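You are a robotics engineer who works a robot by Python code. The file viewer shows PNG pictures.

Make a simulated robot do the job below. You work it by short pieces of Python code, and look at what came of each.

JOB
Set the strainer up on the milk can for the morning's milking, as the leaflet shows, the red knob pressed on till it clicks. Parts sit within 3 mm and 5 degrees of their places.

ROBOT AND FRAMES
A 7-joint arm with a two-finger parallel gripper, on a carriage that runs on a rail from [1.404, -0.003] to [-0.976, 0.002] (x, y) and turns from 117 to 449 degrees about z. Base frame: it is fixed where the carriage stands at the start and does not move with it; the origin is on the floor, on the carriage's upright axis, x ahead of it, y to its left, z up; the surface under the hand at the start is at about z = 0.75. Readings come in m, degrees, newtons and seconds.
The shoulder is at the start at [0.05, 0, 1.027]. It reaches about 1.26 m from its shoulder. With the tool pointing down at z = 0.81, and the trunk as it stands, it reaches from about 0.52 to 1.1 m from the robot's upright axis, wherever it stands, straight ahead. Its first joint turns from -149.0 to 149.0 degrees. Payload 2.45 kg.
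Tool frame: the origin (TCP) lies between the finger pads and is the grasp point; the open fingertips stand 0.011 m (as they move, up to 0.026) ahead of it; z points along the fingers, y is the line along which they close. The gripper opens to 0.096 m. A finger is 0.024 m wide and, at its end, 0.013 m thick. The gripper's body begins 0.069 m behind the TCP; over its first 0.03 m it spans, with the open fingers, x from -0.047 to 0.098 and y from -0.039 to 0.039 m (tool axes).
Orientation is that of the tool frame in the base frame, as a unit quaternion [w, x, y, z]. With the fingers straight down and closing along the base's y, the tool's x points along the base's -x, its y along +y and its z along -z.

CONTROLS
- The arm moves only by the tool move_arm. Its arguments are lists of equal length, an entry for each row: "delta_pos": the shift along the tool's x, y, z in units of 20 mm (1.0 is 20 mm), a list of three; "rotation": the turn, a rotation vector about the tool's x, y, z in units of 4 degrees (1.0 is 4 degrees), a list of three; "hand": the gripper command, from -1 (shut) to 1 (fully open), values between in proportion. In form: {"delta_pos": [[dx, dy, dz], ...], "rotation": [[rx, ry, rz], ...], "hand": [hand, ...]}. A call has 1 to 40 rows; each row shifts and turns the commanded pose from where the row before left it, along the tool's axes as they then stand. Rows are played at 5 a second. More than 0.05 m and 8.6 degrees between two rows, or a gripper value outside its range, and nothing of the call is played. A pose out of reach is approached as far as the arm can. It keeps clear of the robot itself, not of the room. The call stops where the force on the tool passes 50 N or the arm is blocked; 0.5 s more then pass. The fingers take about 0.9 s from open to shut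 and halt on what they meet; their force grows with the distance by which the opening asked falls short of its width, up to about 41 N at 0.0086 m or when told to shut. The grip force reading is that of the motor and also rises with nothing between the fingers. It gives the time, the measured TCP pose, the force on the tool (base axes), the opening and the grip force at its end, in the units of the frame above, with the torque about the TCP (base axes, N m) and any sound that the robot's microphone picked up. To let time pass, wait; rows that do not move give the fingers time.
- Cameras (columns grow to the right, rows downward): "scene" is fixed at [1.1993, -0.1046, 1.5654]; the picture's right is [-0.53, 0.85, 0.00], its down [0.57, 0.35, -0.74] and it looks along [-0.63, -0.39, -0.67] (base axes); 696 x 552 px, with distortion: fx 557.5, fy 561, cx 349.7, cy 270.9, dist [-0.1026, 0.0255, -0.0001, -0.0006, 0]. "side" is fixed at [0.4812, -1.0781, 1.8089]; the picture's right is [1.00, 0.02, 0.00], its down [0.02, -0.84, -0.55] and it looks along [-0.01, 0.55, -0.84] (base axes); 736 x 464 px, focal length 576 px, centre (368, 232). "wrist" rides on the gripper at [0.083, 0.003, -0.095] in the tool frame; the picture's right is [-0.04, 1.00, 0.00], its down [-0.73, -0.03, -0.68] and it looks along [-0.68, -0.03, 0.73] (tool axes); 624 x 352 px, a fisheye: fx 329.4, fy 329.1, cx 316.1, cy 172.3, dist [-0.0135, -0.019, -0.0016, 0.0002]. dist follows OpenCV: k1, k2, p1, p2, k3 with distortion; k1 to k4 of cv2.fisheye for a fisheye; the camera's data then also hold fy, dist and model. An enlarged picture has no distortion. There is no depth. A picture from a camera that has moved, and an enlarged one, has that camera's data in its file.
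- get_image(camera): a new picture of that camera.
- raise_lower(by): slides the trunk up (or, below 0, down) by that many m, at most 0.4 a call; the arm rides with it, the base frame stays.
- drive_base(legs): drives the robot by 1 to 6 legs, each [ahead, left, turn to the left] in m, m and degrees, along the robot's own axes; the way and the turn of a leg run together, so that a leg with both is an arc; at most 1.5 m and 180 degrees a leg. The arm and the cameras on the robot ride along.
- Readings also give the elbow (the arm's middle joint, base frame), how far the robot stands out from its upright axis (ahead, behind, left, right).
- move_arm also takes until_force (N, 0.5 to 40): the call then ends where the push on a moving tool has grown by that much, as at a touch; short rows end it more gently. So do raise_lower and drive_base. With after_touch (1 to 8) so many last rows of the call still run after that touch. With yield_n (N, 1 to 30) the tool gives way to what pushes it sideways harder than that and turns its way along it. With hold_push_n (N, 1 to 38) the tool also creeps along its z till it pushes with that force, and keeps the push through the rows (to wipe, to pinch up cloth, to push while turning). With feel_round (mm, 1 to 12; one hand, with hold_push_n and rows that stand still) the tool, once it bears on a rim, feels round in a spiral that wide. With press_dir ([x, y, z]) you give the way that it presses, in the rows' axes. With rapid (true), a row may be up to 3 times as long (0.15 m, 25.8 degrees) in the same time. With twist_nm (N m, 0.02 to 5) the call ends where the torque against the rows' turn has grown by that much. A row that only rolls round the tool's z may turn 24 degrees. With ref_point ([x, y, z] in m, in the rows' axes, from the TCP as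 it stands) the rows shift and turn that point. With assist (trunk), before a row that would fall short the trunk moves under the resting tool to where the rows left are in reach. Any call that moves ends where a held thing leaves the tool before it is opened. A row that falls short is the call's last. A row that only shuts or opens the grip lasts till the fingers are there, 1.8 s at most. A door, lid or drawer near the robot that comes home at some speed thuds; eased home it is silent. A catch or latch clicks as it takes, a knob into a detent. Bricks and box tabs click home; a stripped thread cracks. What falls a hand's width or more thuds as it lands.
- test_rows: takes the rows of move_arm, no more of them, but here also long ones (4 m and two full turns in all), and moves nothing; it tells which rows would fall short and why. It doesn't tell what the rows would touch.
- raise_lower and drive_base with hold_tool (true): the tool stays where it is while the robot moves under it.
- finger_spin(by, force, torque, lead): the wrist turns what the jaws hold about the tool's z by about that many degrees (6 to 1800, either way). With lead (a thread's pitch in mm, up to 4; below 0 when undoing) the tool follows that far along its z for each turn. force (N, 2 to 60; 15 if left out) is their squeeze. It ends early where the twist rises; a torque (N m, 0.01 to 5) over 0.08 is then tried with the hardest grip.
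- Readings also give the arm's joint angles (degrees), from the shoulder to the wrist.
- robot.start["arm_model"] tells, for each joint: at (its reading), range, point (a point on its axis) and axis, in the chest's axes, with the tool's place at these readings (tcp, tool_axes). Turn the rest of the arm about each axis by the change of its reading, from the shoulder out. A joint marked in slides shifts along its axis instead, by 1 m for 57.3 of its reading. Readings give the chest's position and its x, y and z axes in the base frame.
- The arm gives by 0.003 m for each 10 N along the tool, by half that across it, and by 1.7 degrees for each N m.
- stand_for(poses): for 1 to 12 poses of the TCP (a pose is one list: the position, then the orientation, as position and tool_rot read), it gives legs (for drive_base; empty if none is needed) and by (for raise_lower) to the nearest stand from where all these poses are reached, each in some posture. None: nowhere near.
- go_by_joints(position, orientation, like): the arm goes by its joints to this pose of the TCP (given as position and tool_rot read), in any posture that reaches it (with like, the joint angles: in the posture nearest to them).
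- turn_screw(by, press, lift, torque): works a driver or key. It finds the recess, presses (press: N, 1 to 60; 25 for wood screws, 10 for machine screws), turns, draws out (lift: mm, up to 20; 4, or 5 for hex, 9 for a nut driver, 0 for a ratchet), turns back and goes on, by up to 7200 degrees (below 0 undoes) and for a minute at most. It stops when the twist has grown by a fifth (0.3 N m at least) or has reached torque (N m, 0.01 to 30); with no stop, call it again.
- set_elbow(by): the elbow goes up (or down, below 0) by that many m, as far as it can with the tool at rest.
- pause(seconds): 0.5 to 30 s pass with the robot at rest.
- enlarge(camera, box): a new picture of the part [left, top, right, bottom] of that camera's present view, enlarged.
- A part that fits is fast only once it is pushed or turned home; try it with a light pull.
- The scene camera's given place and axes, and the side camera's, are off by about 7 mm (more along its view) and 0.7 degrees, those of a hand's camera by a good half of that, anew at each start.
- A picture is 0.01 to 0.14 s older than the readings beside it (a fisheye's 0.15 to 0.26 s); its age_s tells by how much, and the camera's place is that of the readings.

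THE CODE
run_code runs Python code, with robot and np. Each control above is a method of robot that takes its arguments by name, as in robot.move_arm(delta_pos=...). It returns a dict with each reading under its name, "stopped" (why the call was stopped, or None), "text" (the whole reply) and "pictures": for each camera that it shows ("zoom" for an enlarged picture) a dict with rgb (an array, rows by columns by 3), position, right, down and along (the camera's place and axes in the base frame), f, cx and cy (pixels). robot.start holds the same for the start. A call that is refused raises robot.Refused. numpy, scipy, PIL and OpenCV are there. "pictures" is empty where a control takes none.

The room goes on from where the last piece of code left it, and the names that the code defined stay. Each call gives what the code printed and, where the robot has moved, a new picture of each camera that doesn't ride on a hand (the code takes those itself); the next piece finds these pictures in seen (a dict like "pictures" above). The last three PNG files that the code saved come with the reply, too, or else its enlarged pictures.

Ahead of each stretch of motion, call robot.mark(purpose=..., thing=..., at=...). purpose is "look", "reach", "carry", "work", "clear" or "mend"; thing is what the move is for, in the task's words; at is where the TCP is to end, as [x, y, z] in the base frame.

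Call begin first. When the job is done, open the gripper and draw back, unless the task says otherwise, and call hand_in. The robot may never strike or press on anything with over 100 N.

Request:
begin()

```text
The code runs in /workdir/runs/start0.
clock: 0.0
position: [0.4159, -0.3783, 1.0526]
tool_rot: [0.0, 0.0, 1.0, 0.0]
contact_force: [1.3, 0.8, 0.1]
moment: [0.0, 0.01, -0.03]
gripper_width: 0.0959
gripper_force: 0.0
joint angles: [45.9, 114.6, 3.4, 3.4, 0.0, -114.6, -45.9]
elbow: [0.3525, -0.312, 1.2258]
trunk travel left (down, up): [-0.532, 0.178]
robot x, y, heading: [-0.0024, -0.0027, 0.2]
stands out: [1.615, 1.186, 0.237, 0.447]
chest position: [0.0014, -0.0001, 1.0265]
chest axes: [[1.0, 0.0, 0.0], [0.0, 1.0, 0.0], [0.0, 0.0, 1.0]]
at 0 s; pictures: scene, side
```

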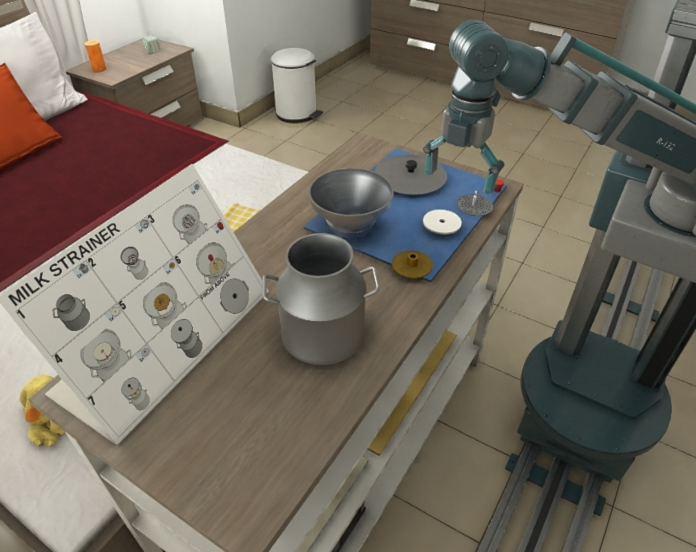

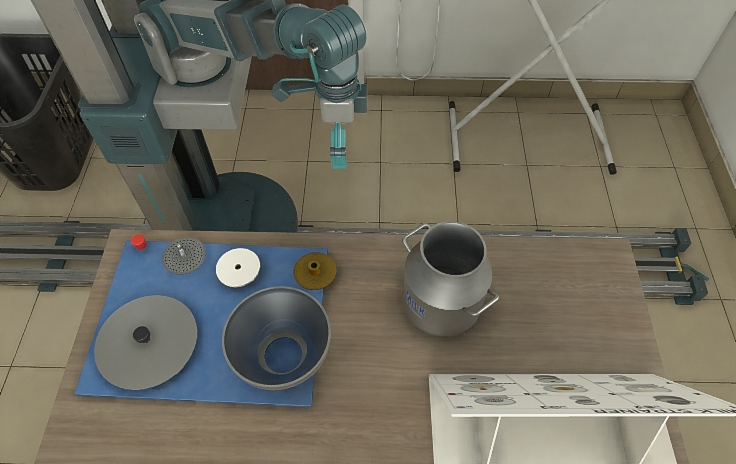

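```python
from PIL import Image
print(robot.start.keys())
print(robot.start['text'])
print(robot.start['arm_model'])
def save(p,name):
    Image.fromarray(p['rgb']).save(name)
r=robot.enlarge(camera='scene',box=[0,160,280,450])
print(r['text']); z=r['pictures']['zoom']; print(z['rgb'].shape, {k:v for k,v in z.items() if k!='rgb'})
save(z,'leaf.png')
r=robot.enlarge(camera='scene',box=[290,130,530,300]); save(r['pictures']['zoom'],'parts_scene.png')
r=robot.enlarge(camera='side',box=[70,215,350,415]); save(r['pictures']['zoom'],'parts_side.png')
```

```text
dict_keys(['stopped', 'text', 'clock', 'position', 'tool_rot', 'contact_force', 'moment', 'gripper_width', 'gripper_force', 'joint angles', 'elbow', 'trunk travel left (down, up)', 'robot x, y, heading', 'stands out', 'chest position', 'chest axes', 'pictures', 'arm_model'])
clock: 0.0
position: [0.4159, -0.3783, 1.0526]
tool_rot: [0.0, 0.0, 1.0, 0.0]
contact_force: [1.3, 0.8, 0.1]
moment: [0.0, 0.01, -0.03]
gripper_width: 0.0959
gripper_force: 0.0
joint angles: [45.9, 114.6, 3.4, 3.4, 0.0, -114.6, -45.9]
elbow: [0.3525, -0.312, 1.2258]
trunk travel left (down, up): [-0.532, 0.178]
robot x, y, heading: [-0.0024, -0.0027, 0.2]
stands out: [1.615, 1.186, 0.237, 0.447]
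chest position: [0.0014, -0.0001, 1.0265]
chest axes: [[1.0, 0.0, 0.0], [0.0, 1.0, 0.0], [0.0, 0.0, 1.0]]
{'at': [45.93, 114.65, 3.39, 3.39, 0.0, -114.65, -45.94], 'range': [[-147.0, 147.0], [38.0, 138.0], [0.0, 17.0], [0.0, 17.0], [-164.0, 164.0], [-115.0, 115.0], [-172.0, 172.0]], 'point': [[0.05, 0.0, -0.13], [0.05, 0.0, 0.0], [0.3024, -0.2607, 0.1665], [0.3525, -0.3125, 0.1996], [0.3525, -0.3125, 0.1996], [0.4157, -0.3778, 0.2413], [0.4157, -0.3778, 0.1763]], 'axis': [[0.0, 0.0, -1.0], [-0.7186, -0.6955, 0.0], [0.6321, -0.6531, 0.4171], [0.6321, -0.6531, 0.4171], [0.6321, -0.6531, 0.4171], [-0.7186, -0.6955, 0.0001], [0.0, -0.0001, -1.0]], 'slides': [False, False, True, True, False, False, False], 'tcp': [0.4157, -0.3778, 0.0247], 'tool_axes': [[-1.0, 0.0, 0.0], [0.0, 1.0, -0.0001], [0.0, -0.0001, -1.0]]}
1.82 times; it has an f, cx and cy of its own
(549, 696, 3) {'position': array([ 1.1993, -0.1046,  1.5654]), 'right': array([-0.5264,  0.8502,  0.    ]), 'down': array([ 0.5731,  0.3548, -0.7387]), 'along': array([-0.6281, -0.3888, -0.674 ]), 'f': 1014.1, 'cx': 693.3, 'cy': 209.0, 'age_s': 0.062}
at 0 s; pictures: leaf.png, parts_scene.png, parts_side.png
```

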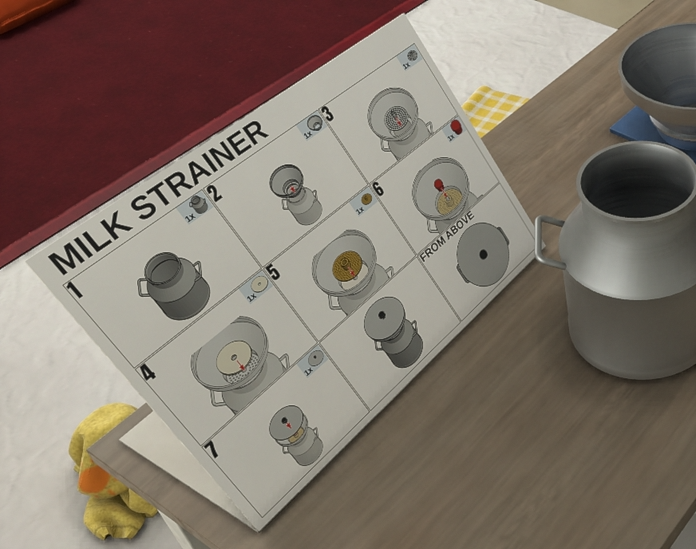

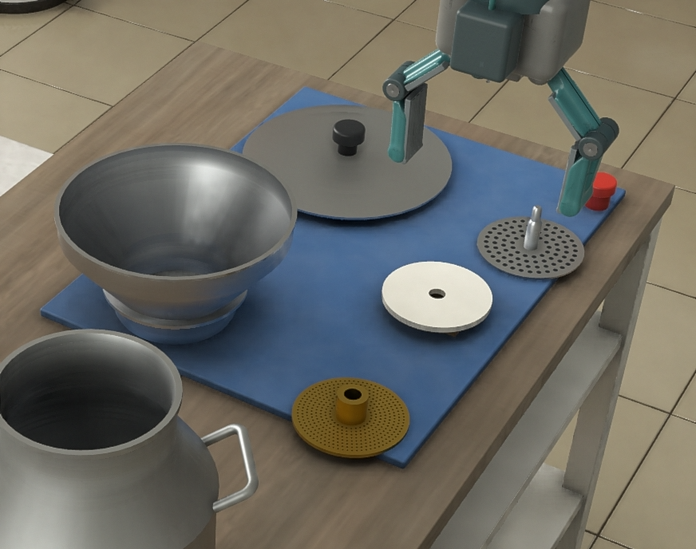

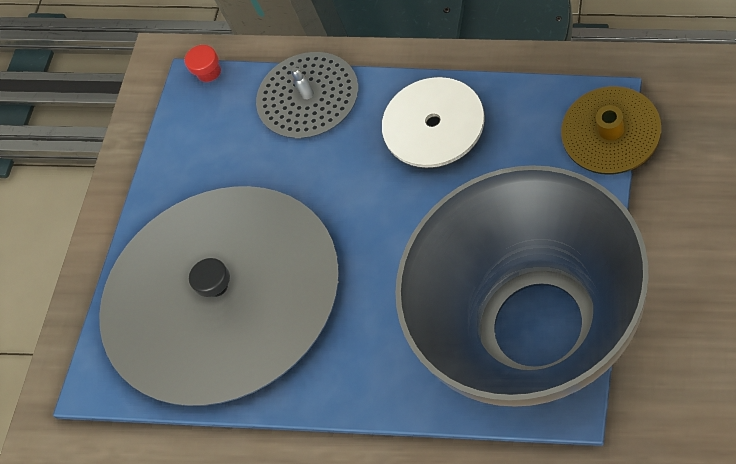

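```python
import cv2
def zoom(cam,box,name=None):
    r=robot.enlarge(camera=cam,box=[float(b) for b in box]); z=r['pictures']['zoom']
    if name: save(z,name)
    return z
zoom('scene',[90,200,190,290],'l2.png')
zoom('scene',[150,180,250,300],'l3.png')
zoom('scene',[60,280,195,390],'l4.png')
```

```text
at 0 s; pictures: l2.png, l3.png, l4.png
```

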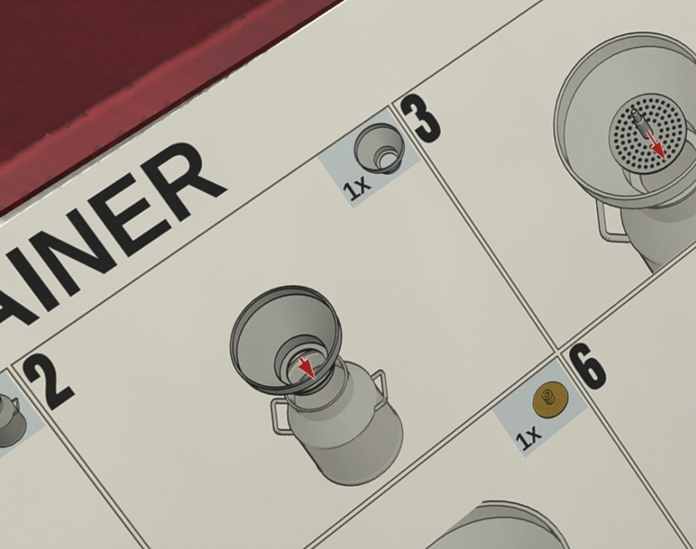

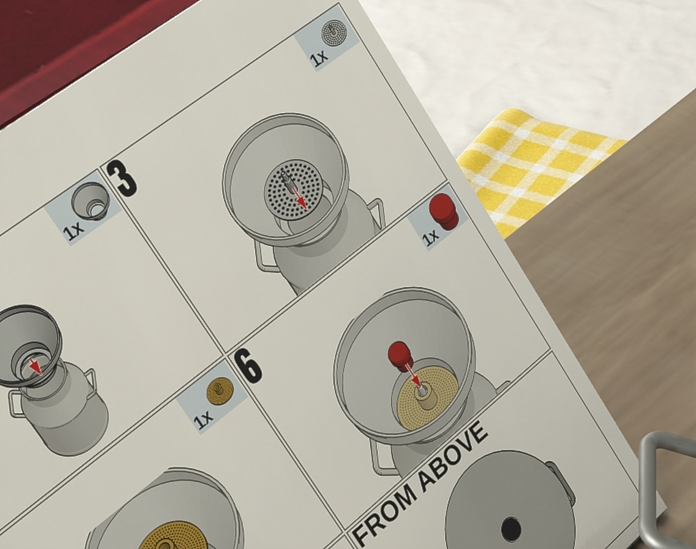

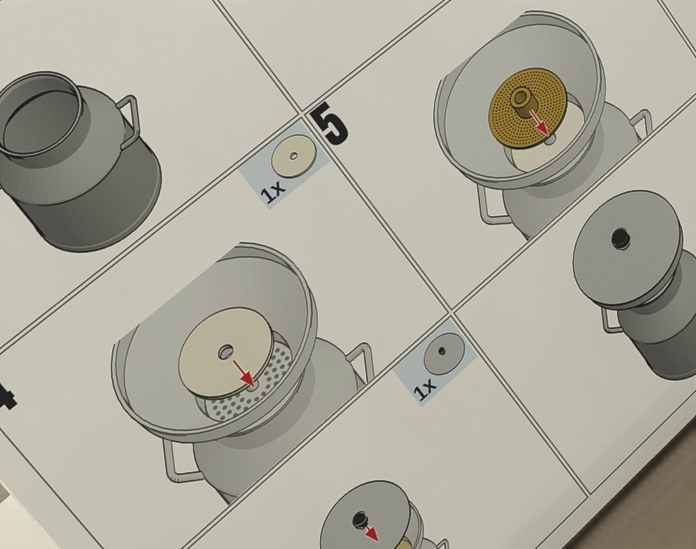

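```python
zoom('scene',[410,165,520,245],'a1.png')
zoom('scene',[380,195,480,285],'a2.png')
zoom('side',[120,220,270,300],'a3.png')
```

```text
at 0 s; pictures: a1.png, a2.png, a3.png
```

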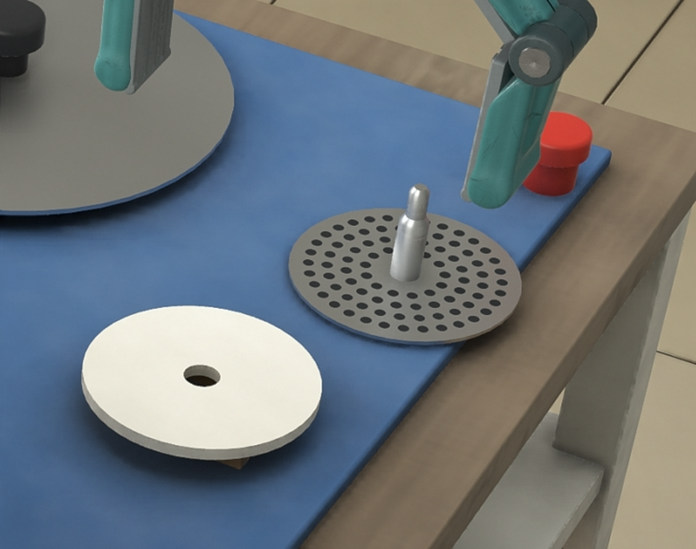

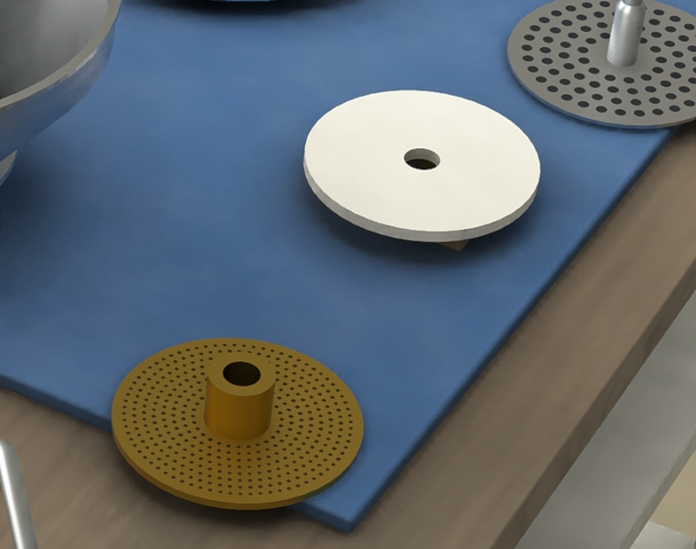

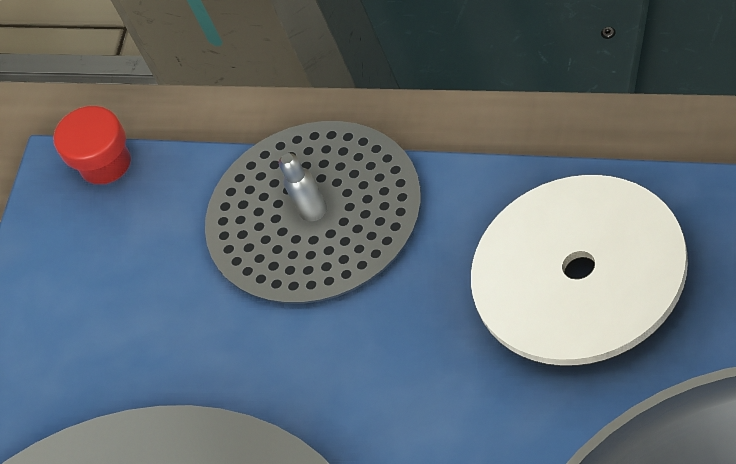

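```python
zoom('scene',[95,265,265,430],'a1.png')
zoom('scene',[255,155,415,370],'a2.png')
r=robot.get_image(camera='wrist'); w=r['pictures']['wrist']; save(w,'w.png'); print({k:v for k,v in w.items() if k!='rgb'})
for c in ['scene','side']:
    print({k:v for k,v in robot.start['pictures'][c].items() if k!='rgb'})
```

```text
{'position': array([ 0.3326, -0.3749,  1.1474]), 'right': array([4.190e-02, 9.991e-01, 1.000e-04]), 'down': array([ 0.7332, -0.0308,  0.6793]), 'along': array([ 0.6787, -0.0283, -0.7339]), 'f': 329.4, 'cx': 316.1, 'cy': 172.3, 'fy': 329.1, 'dist': array([-0.0135, -0.019 , -0.0016,  0.0002]), 'model': 'fisheye', 'age_s': 0.23}
{'position': array([ 1.1993, -0.1046,  1.5654]), 'right': array([-0.5264,  0.8502,  0.    ]), 'down': array([ 0.5731,  0.3548, -0.7387]), 'along': array([-0.6281, -0.3888, -0.674 ]), 'f': 557.5, 'cx': 349.7, 'cy': 270.9, 'fy': 561.0, 'dist': array([-1.026e-01,  2.550e-02, -1.000e-04, -6.000e-04,  0.000e+00]), 'model': 'radial', 'age_s': 0.062}
{'position': array([ 0.4812, -1.0781,  1.8089]), 'right': array([0.9998, 0.0219, 0.    ]), 'down': array([ 0.0183, -0.8352, -0.5497]), 'along': array([-0.012 ,  0.5496, -0.8354]), 'f': 575.6, 'cx': 368.0, 'cy': 232.0, 'age_s': 0.093}
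at 0 s; pictures: a1.png, a2.png, w.png
```

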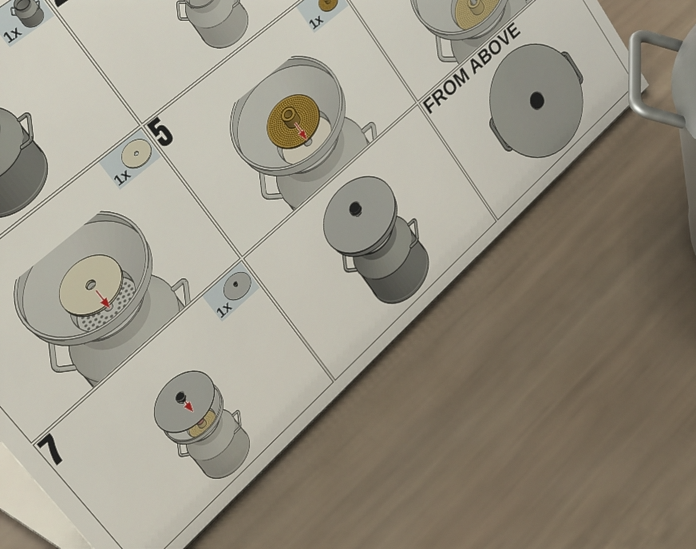

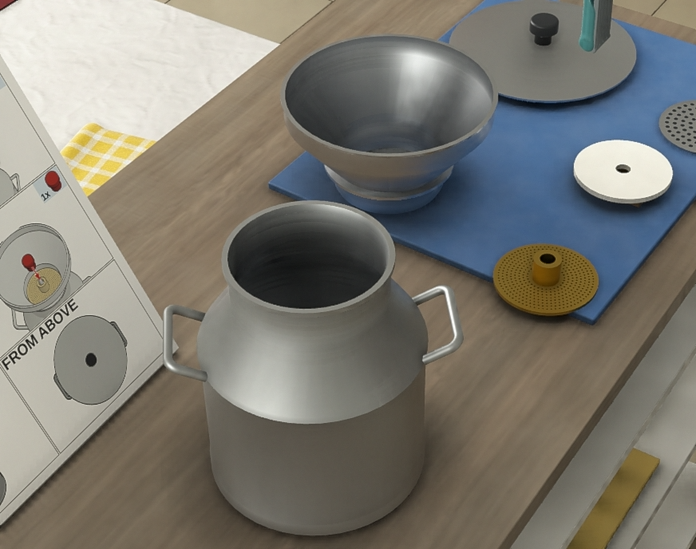

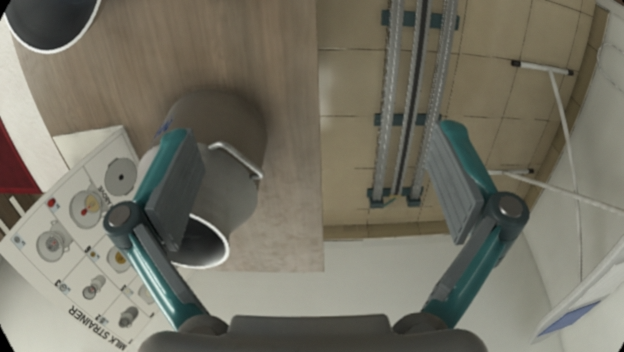

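```python
from scipy.optimize import least_squares
from scipy.spatial.transform import Rotation as Rot
from scipy import ndimage as ndi
def Rc(p):
    M=np.array([p['right'],p['down'],p['along']]).T
    u,s,vt=np.linalg.svd(M); return u@vt
def camray(p,uv):
    uv=np.atleast_2d(np.array(uv,float))
    K=np.array([[p['f'],0,p['cx']],[0,p.get('fy',p['f']),p['cy']],[0,0,1.]])
    if p.get('model')=='fisheye':
        n=cv2.fisheye.undistortPoints(uv[:,None,:],K,np.array(p['dist'],float))[:,0]
    elif p.get('model')=='radial':
        n=cv2.undistortPoints(uv[:,None,:],K,np.array(p['dist'],float))[:,0]
    else:
        n=(uv-K[:2,2])/[K[0,0],K[1,1]]
    d=np.c_[n,np.ones(len(n))]; return d/np.linalg.norm(d,axis=1)[:,None]
def ray(p,uv):
    return np.array(p['position'],float), camray(p,uv)@Rc(p).T
def atz(p,uv,z):
    o,d=ray(p,uv); return o+d*((z-o[2])/d[:,2])[:,None]
def tri(obs):
    A=np.zeros((3,3));b=np.zeros(3);L=[]
    for p,uv in obs:
        o,d=ray(p,uv);d=d[0];M=np.eye(3)-np.outer(d,d);A+=M;b+=M@o;L.append((M,o))
    x=np.linalg.solve(A,b); return x,[np.linalg.norm(M@(x-o)) for M,o in L]
def proj(p,X):
    X=np.atleast_2d(X); c=(X-p['position'])@Rc(p)
    K=np.array([[p['f'],0,p['cx']],[0,p.get('fy',p['f']),p['cy']],[0,0,1.]])
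    if p.get('model')=='fisheye':
        return cv2.fisheye.projectPoints(c[:,None,:],np.zeros(3),np.zeros(3),K,np.array(p['dist'],float))[0][:,0]
    return cv2.projectPoints(c,np.zeros(3),np.zeros(3),K,np.array(p.get('dist',np.zeros(5)),float))[0][:,0]
np.set_printoptions(precision=4,suppress=True,linewidth=150)
S0=robot.start['pictures']['scene'];D0=robot.start['pictures']['side'];W0=w
for n,a,b in [('filter',(442,221),(238,267)),('brass top',(412,256),(314,265)),('pin tip',(476,191),(178,243)),('lid knob',(411,163),(141,334)),('bowl rim',(352,192),(277,337)),('can rim',(320,254),(453,249)),('knob',(500,181),(137,240))]:
    print(n,tri([(S0,a),(D0,b)]))
Z={}
Z['s_can']=zoom('scene',[262,208,378,300],'a1.png')
Z['d_can']=zoom('side',[392,210,515,288],'a2.png')
Z['d_grip']=zoom('side',[278,100,401,178],'a3.png')
```

```text
filter (array([ 0.1909, -0.4766,  0.7598]), [np.float64(0.005868036614210051), np.float64(0.005868036614210153)])
brass top (array([ 0.3519, -0.475 ,  0.7703]), [np.float64(0.005222523589155185), np.float64(0.005222523589155276)])
pin tip (array([ 0.0673, -0.4411,  0.7889]), [np.float64(0.0023508314553684533), np.float64(0.002350831455368449)])
lid knob (array([ 0.0331, -0.6413,  0.7829]), [np.float64(0.005672983137570653), np.float64(0.005672983137570677)])
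bowl rim (array([ 0.3018, -0.6629,  0.8381]), [np.float64(0.00849846728525679), np.float64(0.008498467285256777)])
can rim (array([ 0.615 , -0.534 ,  0.9409]), [np.float64(0.0072610168786070555), np.float64(0.007261016878607072)])
knob (array([-0.0359, -0.4164,  0.766 ]), [np.float64(0.007318955509207367), np.float64(0.007318955509207285)])
at 0 s; pictures: a1.png, a2.png, a3.png
```

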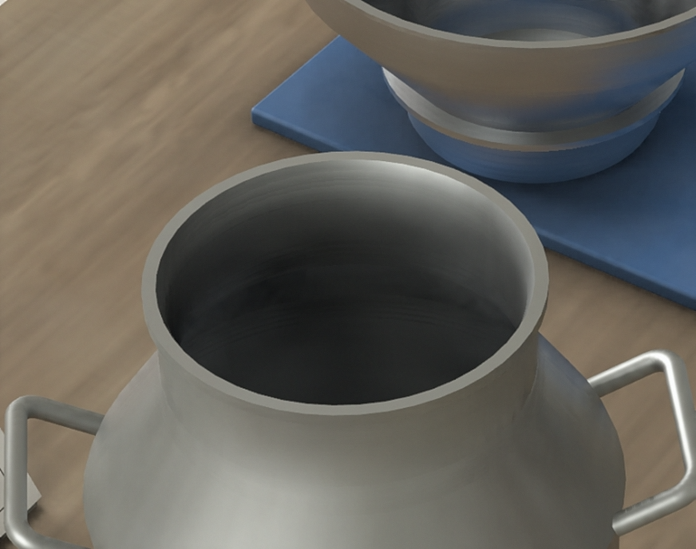

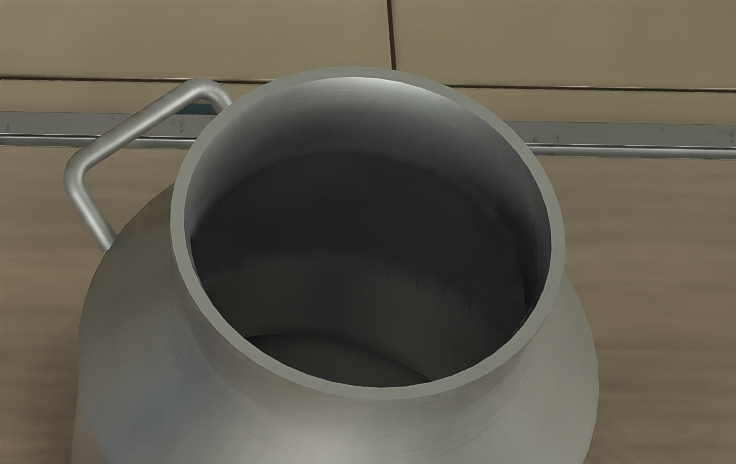

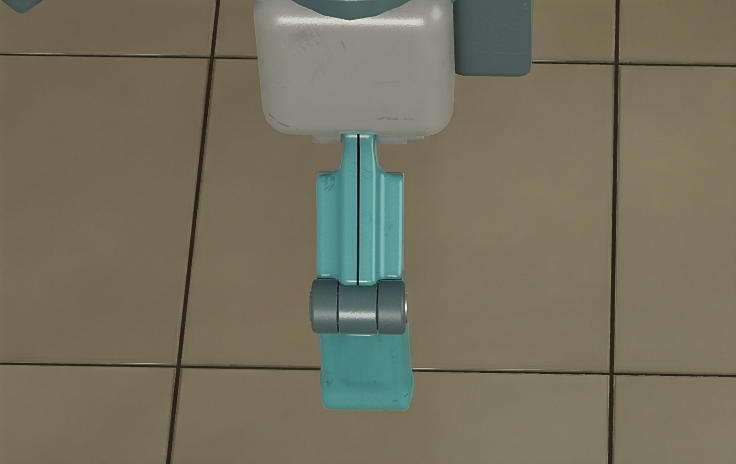

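```python
Z['s_grip']=zoom('scene',[405,108,521,200],'a1.png')
Z['s_bowl']=zoom('scene',[294,155,410,247],'a2.png')
Z['d_bowl']=zoom('side',[185,280,370,397],'a3.png')
```

```text
at 0 s; pictures: a1.png, a2.png, a3.png
```

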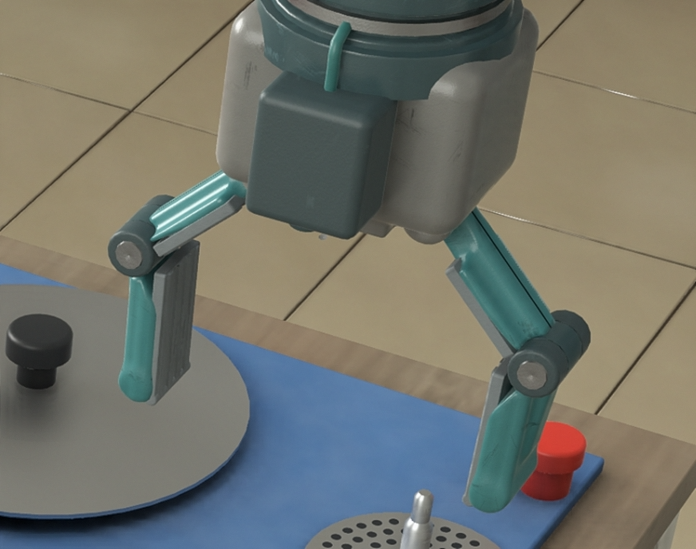

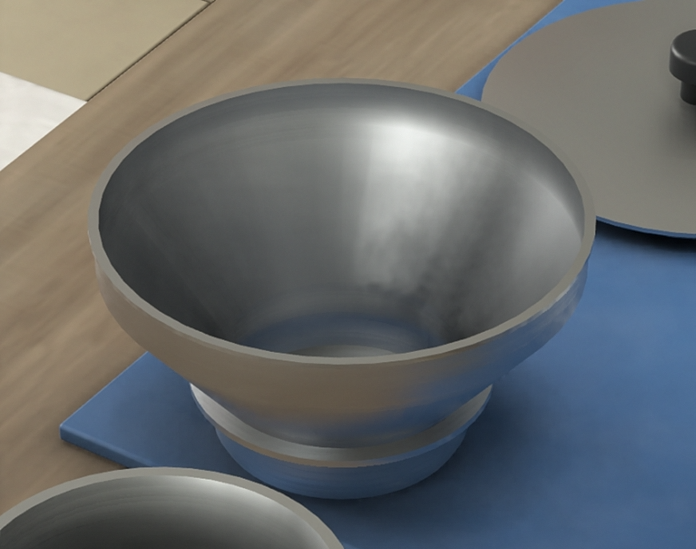

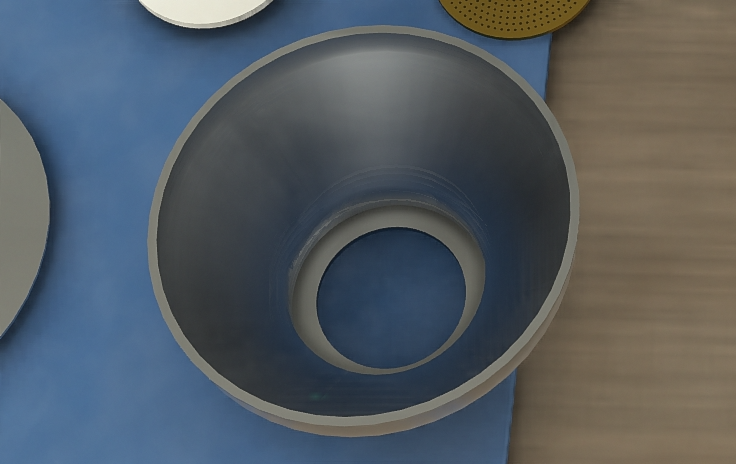

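```python
Z['d_pin']=zoom('side',[100,215,223,293],'a1.png')
Z['d_fil']=zoom('side',[213,230,342,311],'a2.png')
Z['d_lid']=zoom('side',[60,290,235,400],'a3.png')
```

```text
at 0 s; pictures: a1.png, a2.png, a3.png
```

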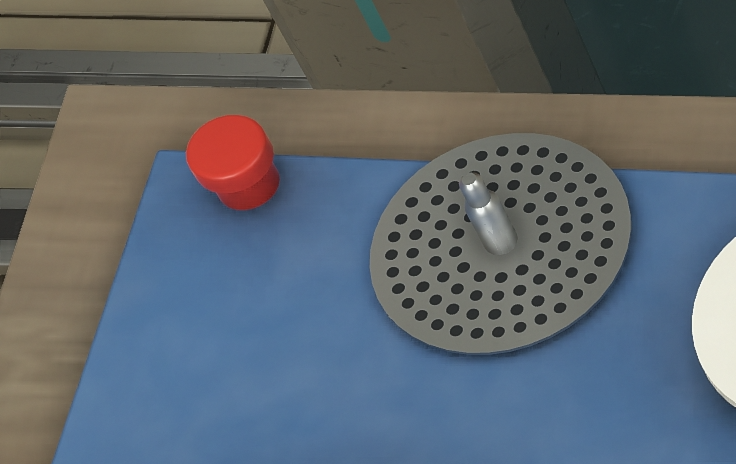

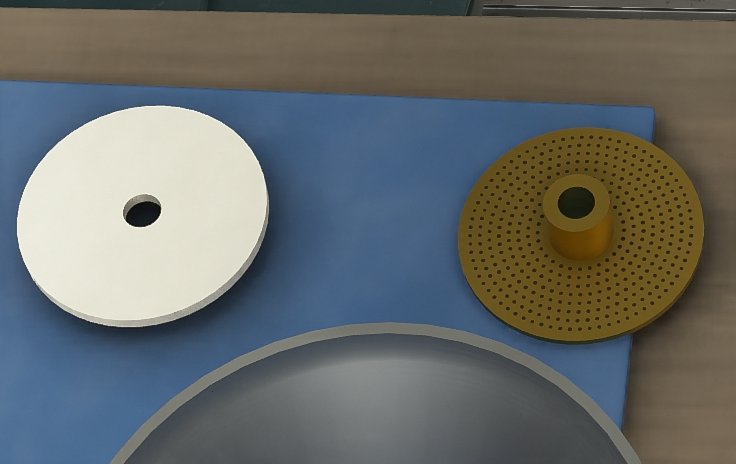

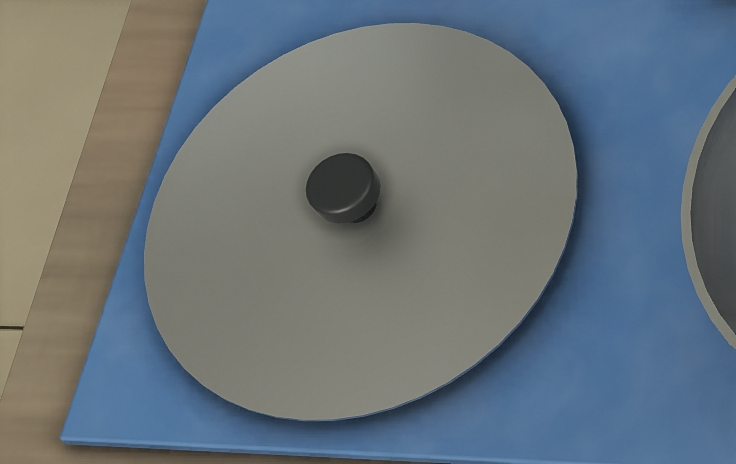

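```python
Z['s_pin']=zoom('scene',[414,158,530,250],'a1.png')
Z['s_fil']=zoom('scene',[370,198,486,290],'a2.png')
Z['s_lid']=zoom('scene',[345,122,461,214],'a3.png')
```

```text
at 0 s; pictures: a1.png, a2.png, a3.png
```

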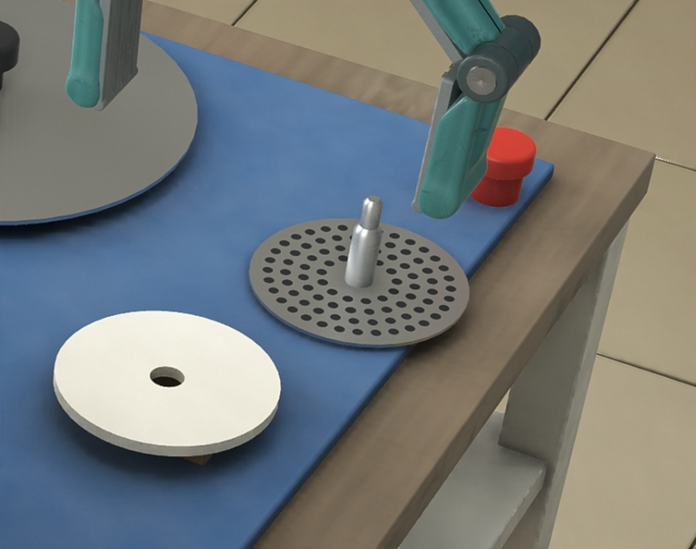

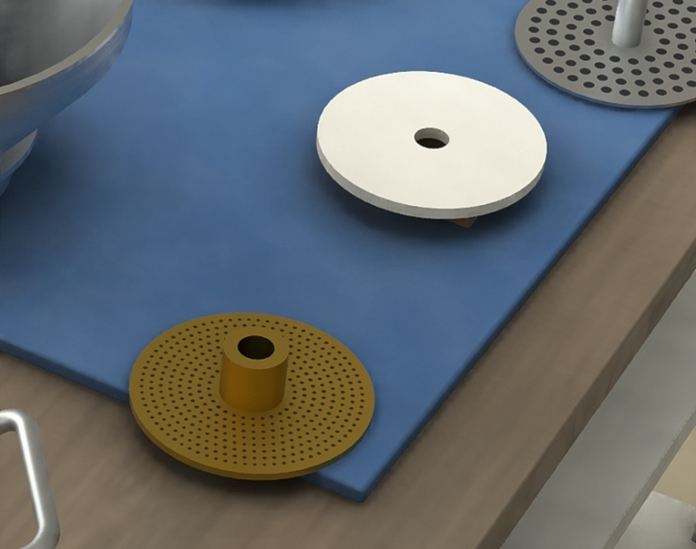

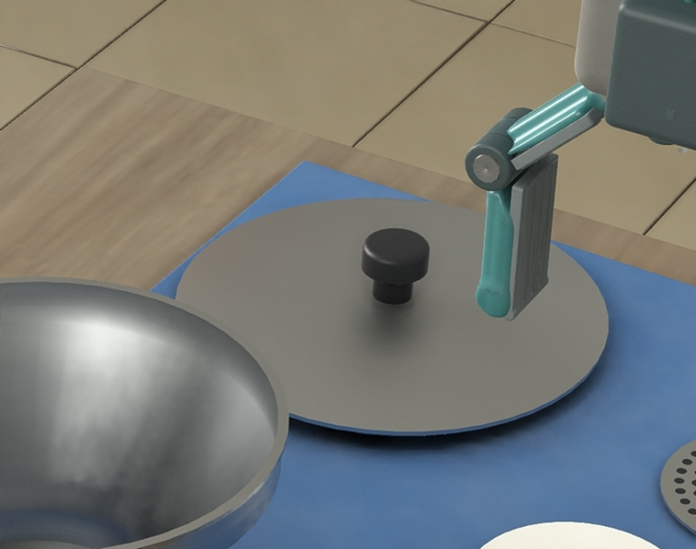

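```python
def circ(c,r,n=120,a0=0,a1=360):
    t=np.radians(np.linspace(a0,a1,n,endpoint=False)); return np.c_[c[0]+r*np.cos(t),c[1]+r*np.sin(t),np.full(n,c[2])]
def fitc(P):
    A=np.c_[2*P[:,:2],np.ones(len(P))]; s=np.linalg.lstsq(A,(P[:,:2]**2).sum(1),rcond=None)[0]
    x=np.r_[s[:2],np.sqrt(s[2]+s[0]**2+s[1]**2)]
    if len(P)>8:
        x=least_squares(lambda x:np.linalg.norm(P[:,:2]-x[:2],axis=1)-x[2],x,loss='cauchy',f_scale=0.0002).x
    return x
def edges(p,pts,z,wd=3,it=2,arc=(0,360),thr=0.0005,n=120):
    x=fitc(atz(p,pts,z)); im=ndi.gaussian_filter(p['rgb'].astype(float),(0.8,0.8,0))
    H,W=im.shape[:2]
    for k in range(it):
        uv=proj(p,circ([x[0],x[1],z],x[2],n,*arc)); t=np.gradient(uv,axis=0); nn=np.c_[t[:,1],-t[:,0]]; nn/=np.linalg.norm(nn,axis=1)[:,None]
        s=np.arange(-wd,wd+.01,.25); out=[]
        for a,b in zip(uv,nn):
            q=a+s[:,None]*b
            if q.min()<1 or q[:,0].max()>W-2 or q[:,1].max()>H-2: continue
            v=np.array([ndi.map_coordinates(im[...,c],[q[:,1],q[:,0]],order=3,prefilter=False) for c in range(3)])
            g=np.linalg.norm(np.gradient(v,axis=1),axis=0)*4; i=g.argmax()
            if 0<i<len(s)-1 and g[i]>3: out.append(q[i])
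        out=np.array(out); P=atz(p,out,z); x=fitc(P); wd=max(2,wd-1)
    e=np.linalg.norm(P[:,:2]-x[:2],axis=1)-x[2]; k=abs(e)<thr
    return out[k],x,e[k].std()
CI={
'can_in':(0.941,{'s_can':[(156,283),(345,160),(535,280),(340,405)],'d_can':[(184,218),(355,77),(551,240),(380,387)]}),
'can_out':(0.941,{'s_can':[(142,283),(345,151),(548,280),(340,415)],'d_can':[(170,218),(355,66),(565,242),(380,400)]}),
'bowl_in':(0.838,{'s_bowl':[(99,222),(340,84),(585,220),(340,356)],'d_bowl':[(157,240),(385,32),(570,205),(345,417)]}),
'bowl_out':(0.838,{'s_bowl':[(88,225),(340,79),(596,222),(340,364)],'d_bowl':[(148,240),(385,25),(579,205),(345,426)]}),
'fil':(0.765,{'s_fil':[(317,138),(425,71),(547,145),(440,209)],'d_fil':[(17,225),(155,105),(267,195),(130,320)]}),
'fil_hole':(0.765,{'s_fil':[(414,138),(431,127.5),(449,138),(432,149)],'d_fil':[(123,212),(143,194),(161,209),(141,227)]}),
'brass':(0.755,{'s_fil':[(130,385),(250,312),(374,395),(255,474)],'d_fil':[(458,240),(585,127),(704,228),(578,340)]}),
'brass_hole':(0.775,{'s_fil':[(238,347),(255,336),(274,348),(256,359)],'d_fil':[(558,203),(577,187),(595,202),(576,219)]}),
'brass_hub':(0.775,{'s_fil':[(223,347),(256,326),(289,348),(256,369)],'d_fil':[(543,204),(577,174),(610,202),(576,232)]}),
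'pdisc':(0.755,{'s_pin':[(249,272),(345,218),(469,290),(375,344)],'d_pin':[(370,262),(525,133),(630,215),(480,352)]}),
'lid':(0.76,{'s_lid':[(176,295),(370,198),(608,325),(400,431)],'d_lid':[(144,265),(405,23),(577,180),(315,419)]}),
}
ED={}
for n,(z,vs) in CI.items():
    for k,pts in vs.items():
        e,x,sd=edges(Z[k],pts,z); ED[n,k]=e; print(n,k,len(e),x,round(sd*1000,2))
```

```text
can_in s_can 102 [ 0.6092 -0.5313  0.0541] 0.13
can_in d_can 116 [ 0.6206 -0.5382  0.0544] 0.13
can_out s_can 116 [ 0.6092 -0.5312  0.0582] 0.14
can_out d_can 118 [ 0.6206 -0.5382  0.0585] 0.13
bowl_in s_bowl 114 [ 0.2875 -0.6658  0.0932] 0.27
bowl_in d_bowl 120 [ 0.3067 -0.6641  0.0936] 0.13
bowl_out s_bowl 87 [ 0.2876 -0.6659  0.0972] 0.25
bowl_out d_bowl 120 [ 0.3066 -0.6641  0.0978] 0.14
fil s_fil 119 [ 0.1892 -0.4719  0.0451] 0.13
fil d_fil 115 [ 0.1964 -0.484   0.0453] 0.11
fil_hole s_fil 120 [ 0.1891 -0.4719  0.0069] 0.04
fil_hole d_fil 120 [ 0.1963 -0.484   0.0069] 0.05
brass s_fil 119 [ 0.3517 -0.4682  0.0448] 0.13
brass d_fil 120 [ 0.3564 -0.4838  0.0451] 0.1
brass_hole s_fil 120 [ 0.3504 -0.4688  0.0066] 0.0
brass_hole d_fil 120 [ 0.3562 -0.4829  0.0067] 0.03
brass_hub s_fil 86 [ 0.3505 -0.4688  0.012 ] 0.13
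brass_hub d_fil 119 [ 0.3562 -0.4829  0.0121] 0.1
pdisc s_pin 108 [ 0.0719 -0.436   0.0458] 0.19
pdisc d_pin 120 [ 0.0741 -0.4531  0.0461] 0.09
lid s_lid 62 [ 0.0391 -0.6323  0.0973] 0.18
lid d_lid 119 [ 0.0409 -0.6488  0.0976] 0.17
at 0 s; pictures: none, as the robot has not moved
```

```python
def q2R(q): return Rot.from_quat([q[1],q[2],q[3],q[0]]).as_matrix()
def R2q(R):
    q=Rot.from_matrix(R).as_quat(); return [q[3],q[0],q[1],q[2]]
def which(p):
    if np.linalg.norm(p['position']-S0['position'])<1e-3: return 's'
    if np.linalg.norm(p['position']-D0['position'])<1e-3: return 'd'
    return 'w'
CAL={c:np.zeros(6) for c in 'sdw'}
def cor(p,cal=None):
    v=(cal or CAL)[which(p)]; R=Rc(p); q=dict(p); q['position']=p['position']+R@v[:3]
    R=R@Rot.from_rotvec(v[3:]).as_matrix(); q['right'],q['down'],q['along']=R.T; return q
def pose(r): return np.array(r['position']),q2R(r['tool_rot'])
P0=pose(robot.start)
# circle observations: (name, pic, camera rays, sigma)
COBS=[(n,Z[k],camray(Z[k],e[::2]),0.0002) for (n,k),e in ED.items()]
SHARE={'can_out':'can','can_in':'can','bowl_in':'bowl','bowl_out':'bowl','fil':'fil','fil_hole':'fil','brass_hole':'hub','brass_hub':'hub'}
PAR={}
for n,(z,vs) in CI.items():
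    k=list(vs)[0]; x=fitc(atz(Z[k],ED[n,k],z)); PAR['c_'+SHARE.get(n,n)]=np.array([x[0],x[1],z]); PAR['r_'+n]=x[2:]
for c in 'sdw': PAR['cam_'+c]=np.zeros(6)
PAR['j0']=np.array([0.06,-0.037]); PAR['jb']=np.array([0.014])
# point observations: (function of PAR -> 3D point, pic, uv, sigma m)
POBS=[]
def jpt(P,key,sx,sy): return lambda A: P[0]+P[1]@np.array([sx*A['jb'][0],sy*A[key][0],A[key][1]])
def tpt(P,v): return lambda A: P[0]+P[1]@np.array(v)
def fpt(key): return lambda A: A[key]
def addp(f,p,uv,s): POBS.append((f,p,camray(p,uv)[0],s))
addp(jpt(P0,'j0',-1,-1),Z['s_grip'],(129,255),0.0005); addp(jpt(P0,'j0',-1,1),Z['s_grip'],(531,375),0.0005)
addp(jpt(P0,'j0',0,-1),Z['d_grip'],(359,306.5),0.0005); addp(jpt(P0,'j0',-1,-1),Z['d_grip'],(408,307.5),0.0005)
addp(tpt(P0,[-0.011,-0.048,0.011]),Z['s_grip'],(156,404),0.0015);addp(tpt(P0,[-0.011,0.048,0.011]),Z['s_grip'],(463,502),0.0015)
addp(jpt(P0,'j0',1,-1),W0,(120,216),0.0005); addp(jpt(P0,'j0',1,1),W0,(511,207),0.0005)
for n,ob in {'tcorner':[('s_pin',(656,154)),('d_pin',(68,85))],'ccorner':[('s_pin',(554,165)),('d_pin',(158,151))],'cc2':[('s_lid',(306,161)),('d_lid',(61,437))],'cc3':[('s_fil',(362,494)),('d_fil',(654,108))]}.items():
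    PAR[n]=tri([(Z[k],u) for k,u in ob])[0]
    for k,u in ob: addp(fpt(n),Z[k],u,0.0008)
EXTRA=[lambda A:[(A['tcorner'][2]-0.75)/0.004]]
def resid(A,split=False):
    cal={c:A['cam_'+c] for c in 'sdw'}; R=[];cache={}
    def g(p):
        if id(p) not in cache:
            v=cal[which(p)];R_=Rc(p);cache[id(p)]=(p['position']+R_@v[:3],R_@Rot.from_rotvec(v[3:]).as_matrix())
        return cache[id(p)]
    for c in 'sdw':
        k=0.55 if c=='w' else 1
        R.append(cal[c]/(k*np.array([.004,.004,.007,.007,.007,.007])))
    for n,p,d,s in COBS:
        o,M=g(p);d=d@M.T;c=A['c_'+SHARE.get(n,n)];X=o+d*((c[2]-o[2])/d[:,2])[:,None]
        R.append((np.linalg.norm(X[:,:2]-c[:2],axis=1)-A['r_'+n])/s*np.sqrt(6/len(d)))
    for f,p,d,s in POBS:
        o,M=g(p);v=M.T@(f(A)-o);R.append((v-d*(d@v))/s)
    for f in EXTRA: R.append(np.array(f(A)))
    return R if split else np.concatenate(R)
def bundle(show=True):
    global PAR,CAL
    keys=list(PAR);ix=np.cumsum([0]+[len(PAR[k]) for k in keys])
    un=lambda x:{k:x[ix[i]:ix[i+1]] for i,k in enumerate(keys)}
    s=least_squares(lambda x:resid(un(x)),np.concatenate([PAR[k] for k in keys]),x_scale=0.001)
    PAR=un(s.x);CAL={c:PAR['cam_'+c] for c in 'sdw'}
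    sd=un(np.sqrt(np.diag(np.linalg.pinv(s.jac.T@s.jac))))
    print('cost',s.cost)
    if show:
        for k in keys: print(k,PAR[k],'+-',sd[k])
bundle()
print([round(float(np.linalg.norm(r)),1) for r in resid(PAR,True)])
```

```text
cost 24.854838636027946
c_can [ 0.6165 -0.5358  0.9503] +- [0.001  0.0009 0.0012]
r_can_in [0.0537] +- [0.0002]
r_can_out [0.0578] +- [0.0003]
c_bowl [ 0.3082 -0.6642  0.8582] +- [0.001  0.0014 0.0014]
r_bowl_in [0.0916] +- [0.0004]
r_bowl_out [0.0957] +- [0.0004]
c_fil [ 0.196  -0.4804  0.7751] +- [0.0012 0.001  0.0017]
r_fil [0.045] +- [0.0002]
r_fil_hole [0.0068] +- [0.0001]
c_brass [ 0.354  -0.4777  0.7611] +- [0.0007 0.0007 0.0017]
r_brass [0.0449] +- [0.0002]
c_hub [ 0.354  -0.4777  0.7821] +- [0.0007 0.0006 0.0016]
r_brass_hole [0.0066] +- [0.0001]
r_brass_hub [0.012] +- [0.0001]
c_pdisc [ 0.0729 -0.4472  0.761 ] +- [0.0017 0.0012 0.0017]
r_pdisc [0.0459] +- [0.0002]
c_lid [ 0.0415 -0.6431  0.7675] +- [0.0019 0.0017 0.0017]
r_lid [0.0971] +- [0.0004]
cam_s [-0.0058  0.0001  0.0004  0.0051 -0.0025 -0.0032] +- [0.0025 0.0013 0.0042 0.0007 0.0022 0.002 ]
cam_d [ 0.0023 -0.0004  0.0059  0.0063 -0.0044 -0.0003] +- [0.0021 0.0016 0.0045 0.0013 0.0019 0.0025]
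cam_w [ 0.001  -0.0004  0.0015  0.0001  0.0003 -0.0011] +- [0.0006 0.0009 0.0014 0.0038 0.0037 0.0032]
j0 [ 0.0609 -0.0365] +- [0.0004 0.0012]
jb [0.0133] +- [0.0006]
tcorner [-0.1067 -0.3762  0.7489] +- [0.0026 0.0018 0.002 ]
ccorner [-0.0617 -0.4093  0.7565] +- [0.0025 0.0017 0.0021]
cc2 [-0.0705 -0.7465  0.7566] +- [0.0027 0.0024 0.0021]
cc3 [ 0.3771 -0.4207  0.7557] +- [0.001  0.0008 0.002 ]
[1.7, 1.5, 0.7, 0.9, 1.2, 0.6, 1.2, 1.1, 1.0, 1.4, 1.4, 0.9, 0.9, 0.4, 0.7, 0.8, 0.7, 0.4, 0.5, 1.7, 1.1, 1.3, 0.7, 4.1, 2.3, 0.6, 0.4, 0.3, 0.6, 0.3, 0.4, 0.3, 0.3, 0.1, 0.1, 0.1, 0.1, 0.4, 0.4, 0.2, 0.2, 0.3]
at 0 s; pictures: none, as the robot has not moved
```

```python
def rz(p,pts,c,z0):
    p=cor(p)
    s=least_squares(lambda x:np.linalg.norm(atz(p,pts,x[1])[:,:2]-c[:2],axis=1)-x[0],[0.05,z0]); return s.x,s.fun*1000
cb=PAR['c_bowl']
print('ledge in',rz(Z['d_bowl'],[(317,303),(398,227),(466,290),(385,369)],cb,0.78))
print('ledge out',rz(Z['d_bowl'],[(296,300),(395,205),(330,235),(460,228)],cb,0.78))
print('neck top',rz(Z['d_bowl'],[(289,300),(380,375),(485,270),(395,198),(320,356),(450,348)],cb,0.78))
print('flange top',rz(Z['s_bowl'],[(190,384),(340,461),(492,386),(250,442),(430,445)],cb,0.78))
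print('flange bot',rz(Z['s_bowl'],[(192,395),(340,467),(490,398),(250,449),(430,451)],cb,0.78))
print('spigot bot',rz(Z['s_bowl'],[(218,437),(340,499),(464,440),(270,486),(410,487)],cb,0.76))
print('band bot',rz(Z['d_bowl'],[(345,437),(250,412),(470,402),(540,335)],cb,0.84))
def crop(p,box,k,name,over=None):
    im=Image.fromarray(p['rgb']).crop(box); im=np.array(im.resize((im.width*k,im.height*k),Image.BICUBIC))
    for X in (over or []):
        for u in (proj(cor(p),X)+0.5-box[:2])*k-0.5:
            cv2.circle(im,(int(round(u[0])),int(round(u[1]))),1,(0,255,0),-1)
    Image.fromarray(im).save(name)
crop(Z['d_bowl'],(260,150,520,400),3,'a1.png')
crop(Z['s_pin'],(320,110,560,310),4,'a2.png')
crop(Z['s_bowl'],(160,330,530,520),3,'a3.png')
for n,ob in {'pintip':[('s_pin',(373,199)),('d_pin',(469,178))],'pinshoulder':[('s_pin',(368,231)),('d_pin',(483,209))],'pinbase':[('s_pin',(359,279)),('d_pin',(502,241))],'knobtop':[('s_pin',(509,143)),('d_pin',(228,147))],'knobbot':[('s_pin',(495,192)),('d_pin',(248,182))],'lidknob':[('s_lid',(396,246)),('d_lid',(340,182))],'lidknobbase':[('s_lid',(392,293))]}.items():
    if len(ob)>1: print(n,tri([(cor(Z[k]),u) for k,u in ob]))
```

```text
ledge in (array([0.0358, 0.7612]), array([-0.2679,  0.1488,  0.0771,  0.042 ]))
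ledge out (array([0.0458, 0.7632]), array([-0.4524,  0.9384, -1.1323,  0.6463]))
neck top (array([0.0454, 0.7771]), array([ 1.0837, -0.8272,  1.3241, -1.1628, -0.0326, -0.3851]))
flange top (array([0.06  , 0.7863]), array([-0.1125,  0.0023,  0.1253, -0.4938,  0.4788]))
flange bot (array([0.06  , 0.7834]), array([-0.2501, -0.1845,  0.204 , -0.1239,  0.3546]))
spigot bot (array([0.0499, 0.7597]), array([-0.2805, -0.1723,  0.2476,  0.0598,  0.1454]))
band bot (array([0.0946, 0.8415]), array([ 0.5395,  0.32  , -0.0598, -0.7996]))
pintip (array([ 0.0732, -0.4471,  0.8019]), [np.float64(0.00017152696364845568), np.float64(0.00017152696364859343)])
pinshoulder (array([ 0.0727, -0.4478,  0.7846]), [np.float64(0.001061282645662797), np.float64(0.0010612826456628372)])
pinbase (array([ 0.0733, -0.4472,  0.7612]), [np.float64(0.00046695192647483), np.float64(0.0004669519264748695)])
knobtop (array([-0.0246, -0.4225,  0.7829]), [np.float64(0.0014137346875298404), np.float64(0.0014137346875300136)])
knobbot (array([-0.0246, -0.4231,  0.7583]), [np.float64(3.9911422785053926e-05), np.float64(3.9911422784803224e-05)])
lidknob (array([ 0.0423, -0.6429,  0.8005]), [np.float64(5.9687166402020634e-05), np.float64(5.968716640212397e-05)])
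at 0 s; pictures: a1.png, a2.png, a3.png
```

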